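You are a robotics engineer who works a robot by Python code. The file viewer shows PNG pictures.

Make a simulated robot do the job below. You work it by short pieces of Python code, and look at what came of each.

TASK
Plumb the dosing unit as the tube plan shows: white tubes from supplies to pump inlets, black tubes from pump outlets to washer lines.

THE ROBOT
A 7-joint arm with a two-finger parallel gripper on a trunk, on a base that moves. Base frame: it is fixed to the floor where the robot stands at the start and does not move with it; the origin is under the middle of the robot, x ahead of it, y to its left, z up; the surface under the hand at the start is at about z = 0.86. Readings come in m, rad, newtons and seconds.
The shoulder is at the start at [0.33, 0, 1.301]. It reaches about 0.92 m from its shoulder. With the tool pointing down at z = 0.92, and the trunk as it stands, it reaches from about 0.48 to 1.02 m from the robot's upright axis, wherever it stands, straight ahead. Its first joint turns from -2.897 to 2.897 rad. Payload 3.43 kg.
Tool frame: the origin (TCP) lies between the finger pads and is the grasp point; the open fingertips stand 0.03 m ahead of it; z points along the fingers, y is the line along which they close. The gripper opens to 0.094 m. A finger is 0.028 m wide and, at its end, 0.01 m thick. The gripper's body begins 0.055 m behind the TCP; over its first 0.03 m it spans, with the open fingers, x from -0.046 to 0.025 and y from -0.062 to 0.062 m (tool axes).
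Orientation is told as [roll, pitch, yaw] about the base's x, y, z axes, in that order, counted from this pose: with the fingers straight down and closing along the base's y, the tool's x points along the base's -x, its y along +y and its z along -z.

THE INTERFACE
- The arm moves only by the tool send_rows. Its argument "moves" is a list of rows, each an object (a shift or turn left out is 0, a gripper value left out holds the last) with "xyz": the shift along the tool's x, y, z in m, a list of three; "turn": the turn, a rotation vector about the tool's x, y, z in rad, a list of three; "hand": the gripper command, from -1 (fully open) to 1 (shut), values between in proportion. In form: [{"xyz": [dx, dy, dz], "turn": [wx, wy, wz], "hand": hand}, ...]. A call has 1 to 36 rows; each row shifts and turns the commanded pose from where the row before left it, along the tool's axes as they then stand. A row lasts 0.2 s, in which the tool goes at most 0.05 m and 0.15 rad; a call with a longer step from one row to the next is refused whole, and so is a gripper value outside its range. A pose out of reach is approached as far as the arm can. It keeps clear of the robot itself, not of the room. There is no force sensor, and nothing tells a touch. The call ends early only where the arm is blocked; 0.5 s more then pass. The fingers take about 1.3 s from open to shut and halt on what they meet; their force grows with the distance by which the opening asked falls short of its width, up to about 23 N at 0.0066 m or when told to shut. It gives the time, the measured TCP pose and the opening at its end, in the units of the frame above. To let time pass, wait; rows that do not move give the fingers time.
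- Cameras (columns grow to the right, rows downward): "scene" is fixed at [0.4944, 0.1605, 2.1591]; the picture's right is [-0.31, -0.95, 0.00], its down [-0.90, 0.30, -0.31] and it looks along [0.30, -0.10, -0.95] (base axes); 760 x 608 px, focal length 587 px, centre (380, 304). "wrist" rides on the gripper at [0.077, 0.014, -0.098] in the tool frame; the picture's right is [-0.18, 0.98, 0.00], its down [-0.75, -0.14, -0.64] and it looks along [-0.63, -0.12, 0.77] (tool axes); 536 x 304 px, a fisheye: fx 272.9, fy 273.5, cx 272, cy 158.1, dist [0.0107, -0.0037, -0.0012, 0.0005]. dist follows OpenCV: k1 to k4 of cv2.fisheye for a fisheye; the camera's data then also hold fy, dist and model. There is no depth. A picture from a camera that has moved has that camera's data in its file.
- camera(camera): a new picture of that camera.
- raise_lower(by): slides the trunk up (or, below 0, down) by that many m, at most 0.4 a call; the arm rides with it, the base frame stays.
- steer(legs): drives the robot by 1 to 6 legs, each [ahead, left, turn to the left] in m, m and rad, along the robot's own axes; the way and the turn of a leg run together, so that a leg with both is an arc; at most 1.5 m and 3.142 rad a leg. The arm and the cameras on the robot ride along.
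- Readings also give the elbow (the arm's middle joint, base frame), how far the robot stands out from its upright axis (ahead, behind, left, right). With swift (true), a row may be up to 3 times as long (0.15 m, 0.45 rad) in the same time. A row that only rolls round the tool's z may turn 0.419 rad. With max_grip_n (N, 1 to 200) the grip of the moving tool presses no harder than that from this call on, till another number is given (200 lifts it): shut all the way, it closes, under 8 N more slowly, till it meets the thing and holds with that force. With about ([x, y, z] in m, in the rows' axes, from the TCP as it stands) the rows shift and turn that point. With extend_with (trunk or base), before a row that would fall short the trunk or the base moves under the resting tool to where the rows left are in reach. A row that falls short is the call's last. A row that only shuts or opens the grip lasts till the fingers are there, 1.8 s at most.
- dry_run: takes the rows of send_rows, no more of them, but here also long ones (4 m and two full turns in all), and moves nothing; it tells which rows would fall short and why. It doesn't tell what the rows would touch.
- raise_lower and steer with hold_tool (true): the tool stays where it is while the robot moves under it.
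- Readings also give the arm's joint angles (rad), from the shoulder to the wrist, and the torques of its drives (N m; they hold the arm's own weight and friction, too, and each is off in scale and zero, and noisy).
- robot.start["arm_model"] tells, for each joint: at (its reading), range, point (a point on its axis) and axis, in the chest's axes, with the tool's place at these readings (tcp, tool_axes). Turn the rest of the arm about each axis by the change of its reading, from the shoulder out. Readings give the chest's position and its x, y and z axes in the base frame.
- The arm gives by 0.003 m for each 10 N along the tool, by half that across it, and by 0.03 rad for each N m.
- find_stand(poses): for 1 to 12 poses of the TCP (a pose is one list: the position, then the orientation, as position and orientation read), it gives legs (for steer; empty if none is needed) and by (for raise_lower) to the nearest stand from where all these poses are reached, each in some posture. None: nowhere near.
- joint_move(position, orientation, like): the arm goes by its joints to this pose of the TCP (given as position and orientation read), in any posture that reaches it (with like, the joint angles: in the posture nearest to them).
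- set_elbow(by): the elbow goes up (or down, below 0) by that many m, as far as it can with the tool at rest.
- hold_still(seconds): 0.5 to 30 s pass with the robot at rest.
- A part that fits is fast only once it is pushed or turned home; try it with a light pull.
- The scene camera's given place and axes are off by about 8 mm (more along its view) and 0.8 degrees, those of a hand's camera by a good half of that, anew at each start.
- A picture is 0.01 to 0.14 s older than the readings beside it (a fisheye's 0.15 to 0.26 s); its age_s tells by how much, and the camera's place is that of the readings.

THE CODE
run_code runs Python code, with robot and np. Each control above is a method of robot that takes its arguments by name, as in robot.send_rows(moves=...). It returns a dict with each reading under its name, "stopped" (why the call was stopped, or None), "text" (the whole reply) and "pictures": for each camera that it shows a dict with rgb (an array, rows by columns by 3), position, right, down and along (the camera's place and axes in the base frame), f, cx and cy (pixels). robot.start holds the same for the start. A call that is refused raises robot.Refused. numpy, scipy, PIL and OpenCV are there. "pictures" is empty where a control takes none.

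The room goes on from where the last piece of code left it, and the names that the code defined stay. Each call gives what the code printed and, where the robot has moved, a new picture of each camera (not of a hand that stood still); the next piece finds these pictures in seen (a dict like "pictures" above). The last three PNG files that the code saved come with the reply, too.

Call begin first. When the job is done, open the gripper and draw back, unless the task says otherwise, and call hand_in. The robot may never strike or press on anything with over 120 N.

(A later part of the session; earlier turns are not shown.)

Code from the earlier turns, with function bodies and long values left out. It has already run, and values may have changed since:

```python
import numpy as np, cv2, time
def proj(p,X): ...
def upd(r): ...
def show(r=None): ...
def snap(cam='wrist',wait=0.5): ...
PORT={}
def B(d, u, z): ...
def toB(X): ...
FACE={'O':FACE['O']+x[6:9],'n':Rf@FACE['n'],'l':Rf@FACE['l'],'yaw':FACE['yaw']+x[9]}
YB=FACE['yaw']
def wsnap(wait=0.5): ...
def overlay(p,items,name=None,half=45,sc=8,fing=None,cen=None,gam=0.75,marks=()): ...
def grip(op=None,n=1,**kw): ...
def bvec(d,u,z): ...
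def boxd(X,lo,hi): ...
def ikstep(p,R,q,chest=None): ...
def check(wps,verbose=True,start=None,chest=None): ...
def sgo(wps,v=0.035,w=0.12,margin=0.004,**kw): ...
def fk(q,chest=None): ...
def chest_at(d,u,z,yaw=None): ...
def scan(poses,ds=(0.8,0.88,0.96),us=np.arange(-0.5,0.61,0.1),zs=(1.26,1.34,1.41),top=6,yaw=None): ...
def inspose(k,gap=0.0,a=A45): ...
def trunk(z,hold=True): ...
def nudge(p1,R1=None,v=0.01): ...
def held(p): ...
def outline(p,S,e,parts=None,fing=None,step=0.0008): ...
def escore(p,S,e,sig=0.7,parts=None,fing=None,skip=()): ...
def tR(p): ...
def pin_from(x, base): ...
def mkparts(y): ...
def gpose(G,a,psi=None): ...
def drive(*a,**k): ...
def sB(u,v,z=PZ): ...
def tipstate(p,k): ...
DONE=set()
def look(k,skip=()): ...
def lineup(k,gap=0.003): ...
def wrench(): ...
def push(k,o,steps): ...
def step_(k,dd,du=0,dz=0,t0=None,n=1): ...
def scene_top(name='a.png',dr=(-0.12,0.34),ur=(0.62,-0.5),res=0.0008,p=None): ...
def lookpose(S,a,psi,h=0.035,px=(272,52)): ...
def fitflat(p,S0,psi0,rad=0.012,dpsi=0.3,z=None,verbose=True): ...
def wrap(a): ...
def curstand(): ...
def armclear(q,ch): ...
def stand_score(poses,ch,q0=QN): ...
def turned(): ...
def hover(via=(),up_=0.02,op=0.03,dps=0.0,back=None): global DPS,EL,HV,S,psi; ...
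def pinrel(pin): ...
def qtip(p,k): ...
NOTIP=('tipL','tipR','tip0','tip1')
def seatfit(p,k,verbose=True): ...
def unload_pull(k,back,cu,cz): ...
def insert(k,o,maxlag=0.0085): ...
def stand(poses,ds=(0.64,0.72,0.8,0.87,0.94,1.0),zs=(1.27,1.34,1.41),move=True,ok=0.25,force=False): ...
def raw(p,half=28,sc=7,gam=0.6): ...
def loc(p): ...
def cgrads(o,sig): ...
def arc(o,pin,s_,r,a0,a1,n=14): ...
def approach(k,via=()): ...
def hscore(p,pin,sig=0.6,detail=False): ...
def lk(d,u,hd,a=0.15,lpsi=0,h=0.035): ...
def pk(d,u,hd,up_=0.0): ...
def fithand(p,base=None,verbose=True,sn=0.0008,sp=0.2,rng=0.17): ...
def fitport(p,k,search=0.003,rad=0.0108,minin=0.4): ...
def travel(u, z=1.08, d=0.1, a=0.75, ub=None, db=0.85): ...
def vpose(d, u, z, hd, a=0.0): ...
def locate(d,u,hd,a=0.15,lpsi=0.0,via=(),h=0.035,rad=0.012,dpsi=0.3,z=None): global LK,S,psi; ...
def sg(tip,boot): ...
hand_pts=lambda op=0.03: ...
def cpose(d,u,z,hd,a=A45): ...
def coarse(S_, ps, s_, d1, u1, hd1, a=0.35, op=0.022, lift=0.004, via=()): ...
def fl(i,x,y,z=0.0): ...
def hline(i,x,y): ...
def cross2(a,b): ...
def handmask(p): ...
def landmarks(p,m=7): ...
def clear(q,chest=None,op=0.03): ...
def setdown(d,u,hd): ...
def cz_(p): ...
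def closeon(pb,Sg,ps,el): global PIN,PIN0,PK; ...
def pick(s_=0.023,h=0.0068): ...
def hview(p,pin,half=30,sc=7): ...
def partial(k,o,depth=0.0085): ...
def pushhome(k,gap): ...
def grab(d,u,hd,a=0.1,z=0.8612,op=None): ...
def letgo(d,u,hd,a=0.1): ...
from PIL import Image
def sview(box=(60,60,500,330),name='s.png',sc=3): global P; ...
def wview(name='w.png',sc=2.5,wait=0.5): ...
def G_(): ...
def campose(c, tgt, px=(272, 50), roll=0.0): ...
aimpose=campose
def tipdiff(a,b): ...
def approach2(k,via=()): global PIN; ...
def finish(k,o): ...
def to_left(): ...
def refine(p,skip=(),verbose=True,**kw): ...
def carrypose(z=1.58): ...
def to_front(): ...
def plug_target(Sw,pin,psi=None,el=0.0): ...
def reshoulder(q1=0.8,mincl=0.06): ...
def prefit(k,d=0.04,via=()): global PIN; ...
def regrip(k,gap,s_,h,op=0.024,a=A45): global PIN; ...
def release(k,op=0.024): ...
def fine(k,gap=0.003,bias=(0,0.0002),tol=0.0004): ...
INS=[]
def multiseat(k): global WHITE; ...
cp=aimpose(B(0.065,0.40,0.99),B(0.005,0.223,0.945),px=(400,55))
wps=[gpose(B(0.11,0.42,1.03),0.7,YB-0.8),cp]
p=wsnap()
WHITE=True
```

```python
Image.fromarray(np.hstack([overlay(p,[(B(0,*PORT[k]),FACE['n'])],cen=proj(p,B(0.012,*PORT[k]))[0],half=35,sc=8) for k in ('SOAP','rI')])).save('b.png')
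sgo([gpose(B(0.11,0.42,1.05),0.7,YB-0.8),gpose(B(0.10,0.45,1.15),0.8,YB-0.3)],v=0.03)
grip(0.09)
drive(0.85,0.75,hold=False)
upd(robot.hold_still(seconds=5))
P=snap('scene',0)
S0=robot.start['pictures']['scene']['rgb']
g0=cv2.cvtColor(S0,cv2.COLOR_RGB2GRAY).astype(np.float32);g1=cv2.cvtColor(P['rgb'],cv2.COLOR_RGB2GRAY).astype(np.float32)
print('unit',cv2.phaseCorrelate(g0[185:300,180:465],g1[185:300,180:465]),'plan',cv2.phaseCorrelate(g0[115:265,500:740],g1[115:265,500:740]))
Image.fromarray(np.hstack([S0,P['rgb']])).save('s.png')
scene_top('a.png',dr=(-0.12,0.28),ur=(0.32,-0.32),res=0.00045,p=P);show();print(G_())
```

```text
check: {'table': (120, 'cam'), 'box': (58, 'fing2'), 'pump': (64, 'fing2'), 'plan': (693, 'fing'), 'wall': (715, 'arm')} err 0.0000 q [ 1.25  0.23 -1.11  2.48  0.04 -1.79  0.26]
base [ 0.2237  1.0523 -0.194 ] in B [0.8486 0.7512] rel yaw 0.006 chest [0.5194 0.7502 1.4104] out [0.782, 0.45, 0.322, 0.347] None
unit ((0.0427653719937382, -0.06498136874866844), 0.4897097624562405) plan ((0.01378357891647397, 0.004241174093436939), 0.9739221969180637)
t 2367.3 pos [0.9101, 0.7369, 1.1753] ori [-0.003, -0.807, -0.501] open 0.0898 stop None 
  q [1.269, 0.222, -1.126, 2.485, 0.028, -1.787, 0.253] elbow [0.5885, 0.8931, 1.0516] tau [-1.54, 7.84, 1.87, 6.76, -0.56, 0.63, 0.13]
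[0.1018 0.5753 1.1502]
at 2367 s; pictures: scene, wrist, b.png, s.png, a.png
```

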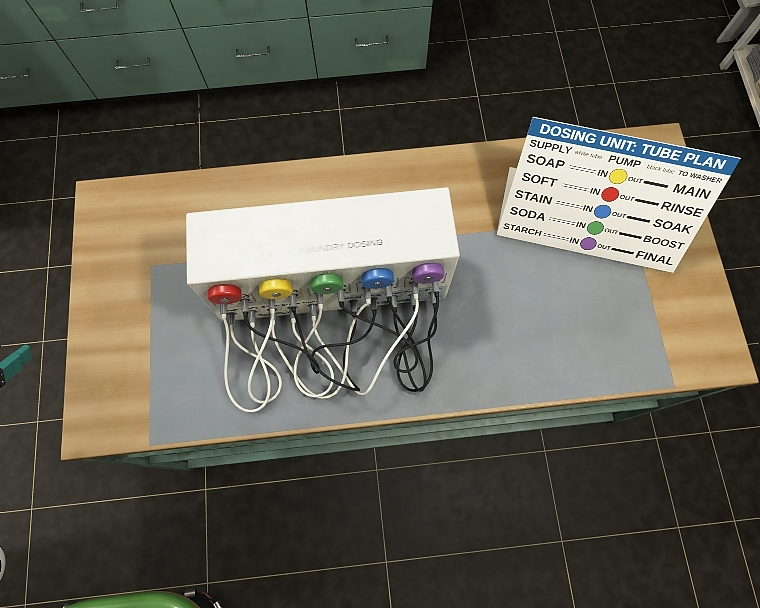

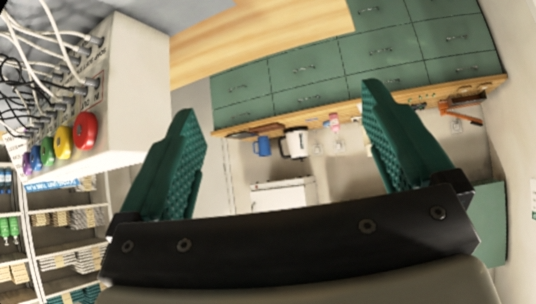

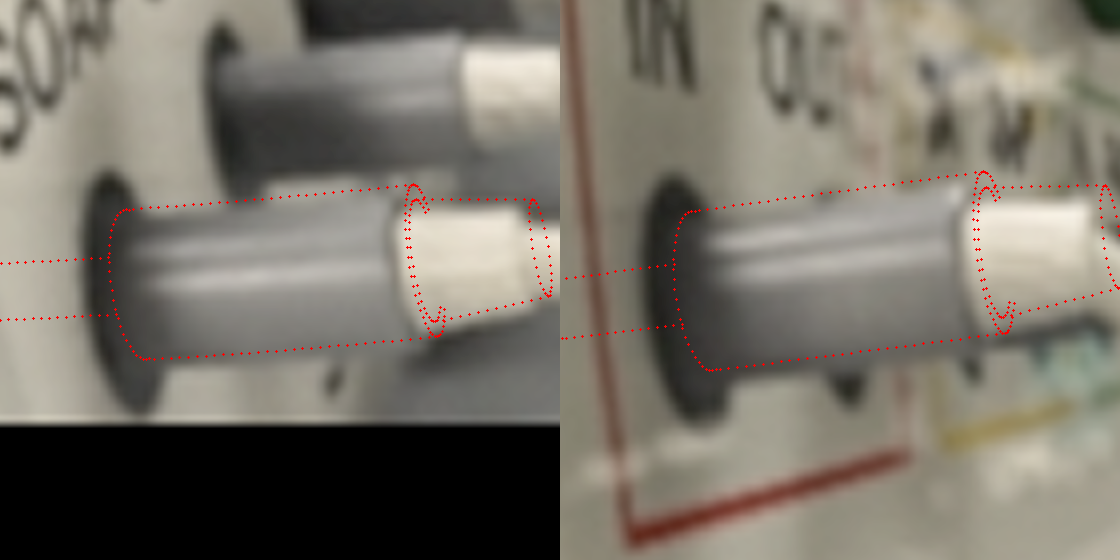

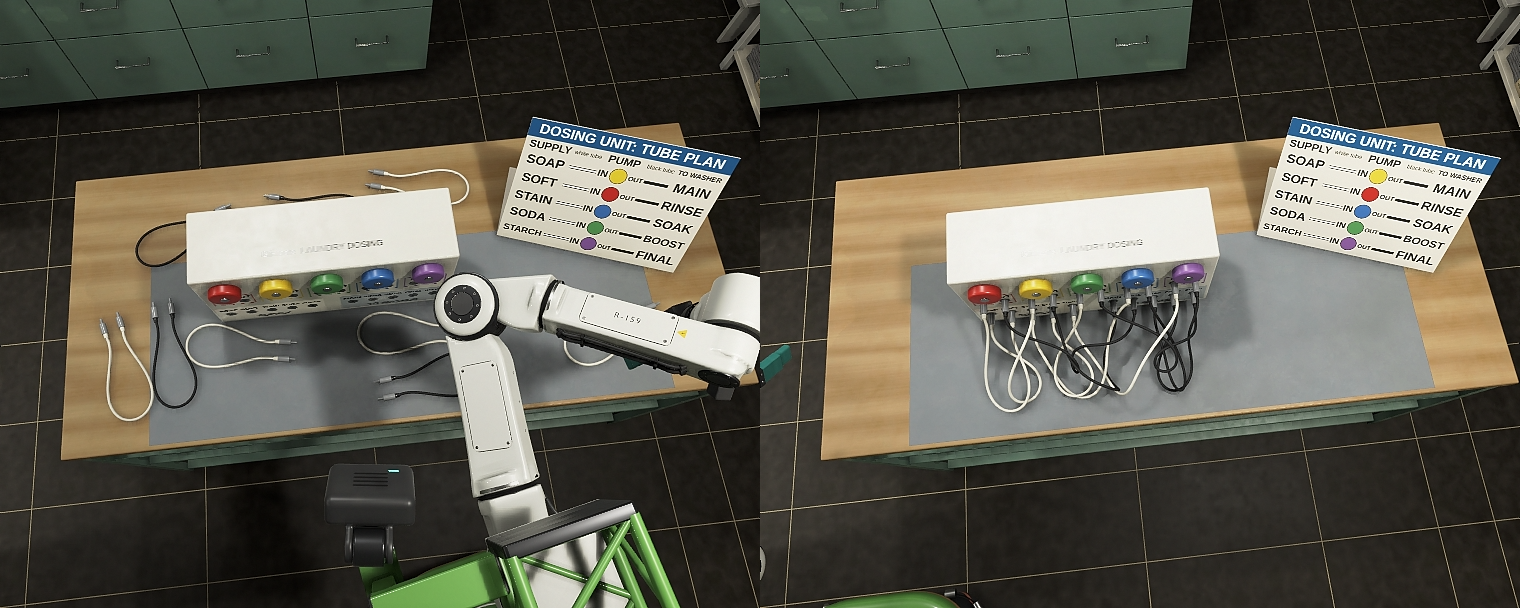

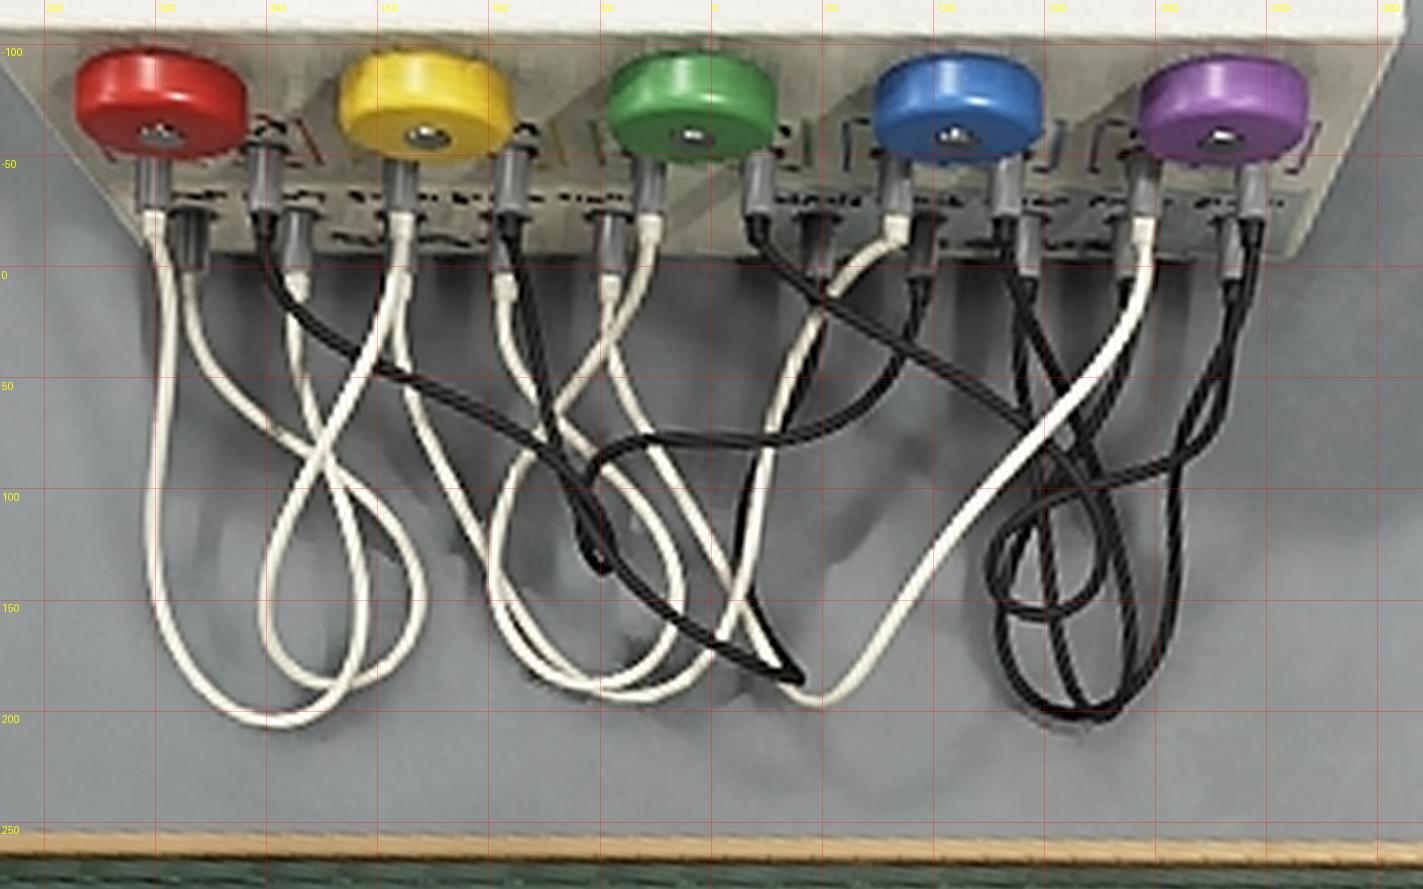

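Request:
hand_in()

```text
Handed in.
```

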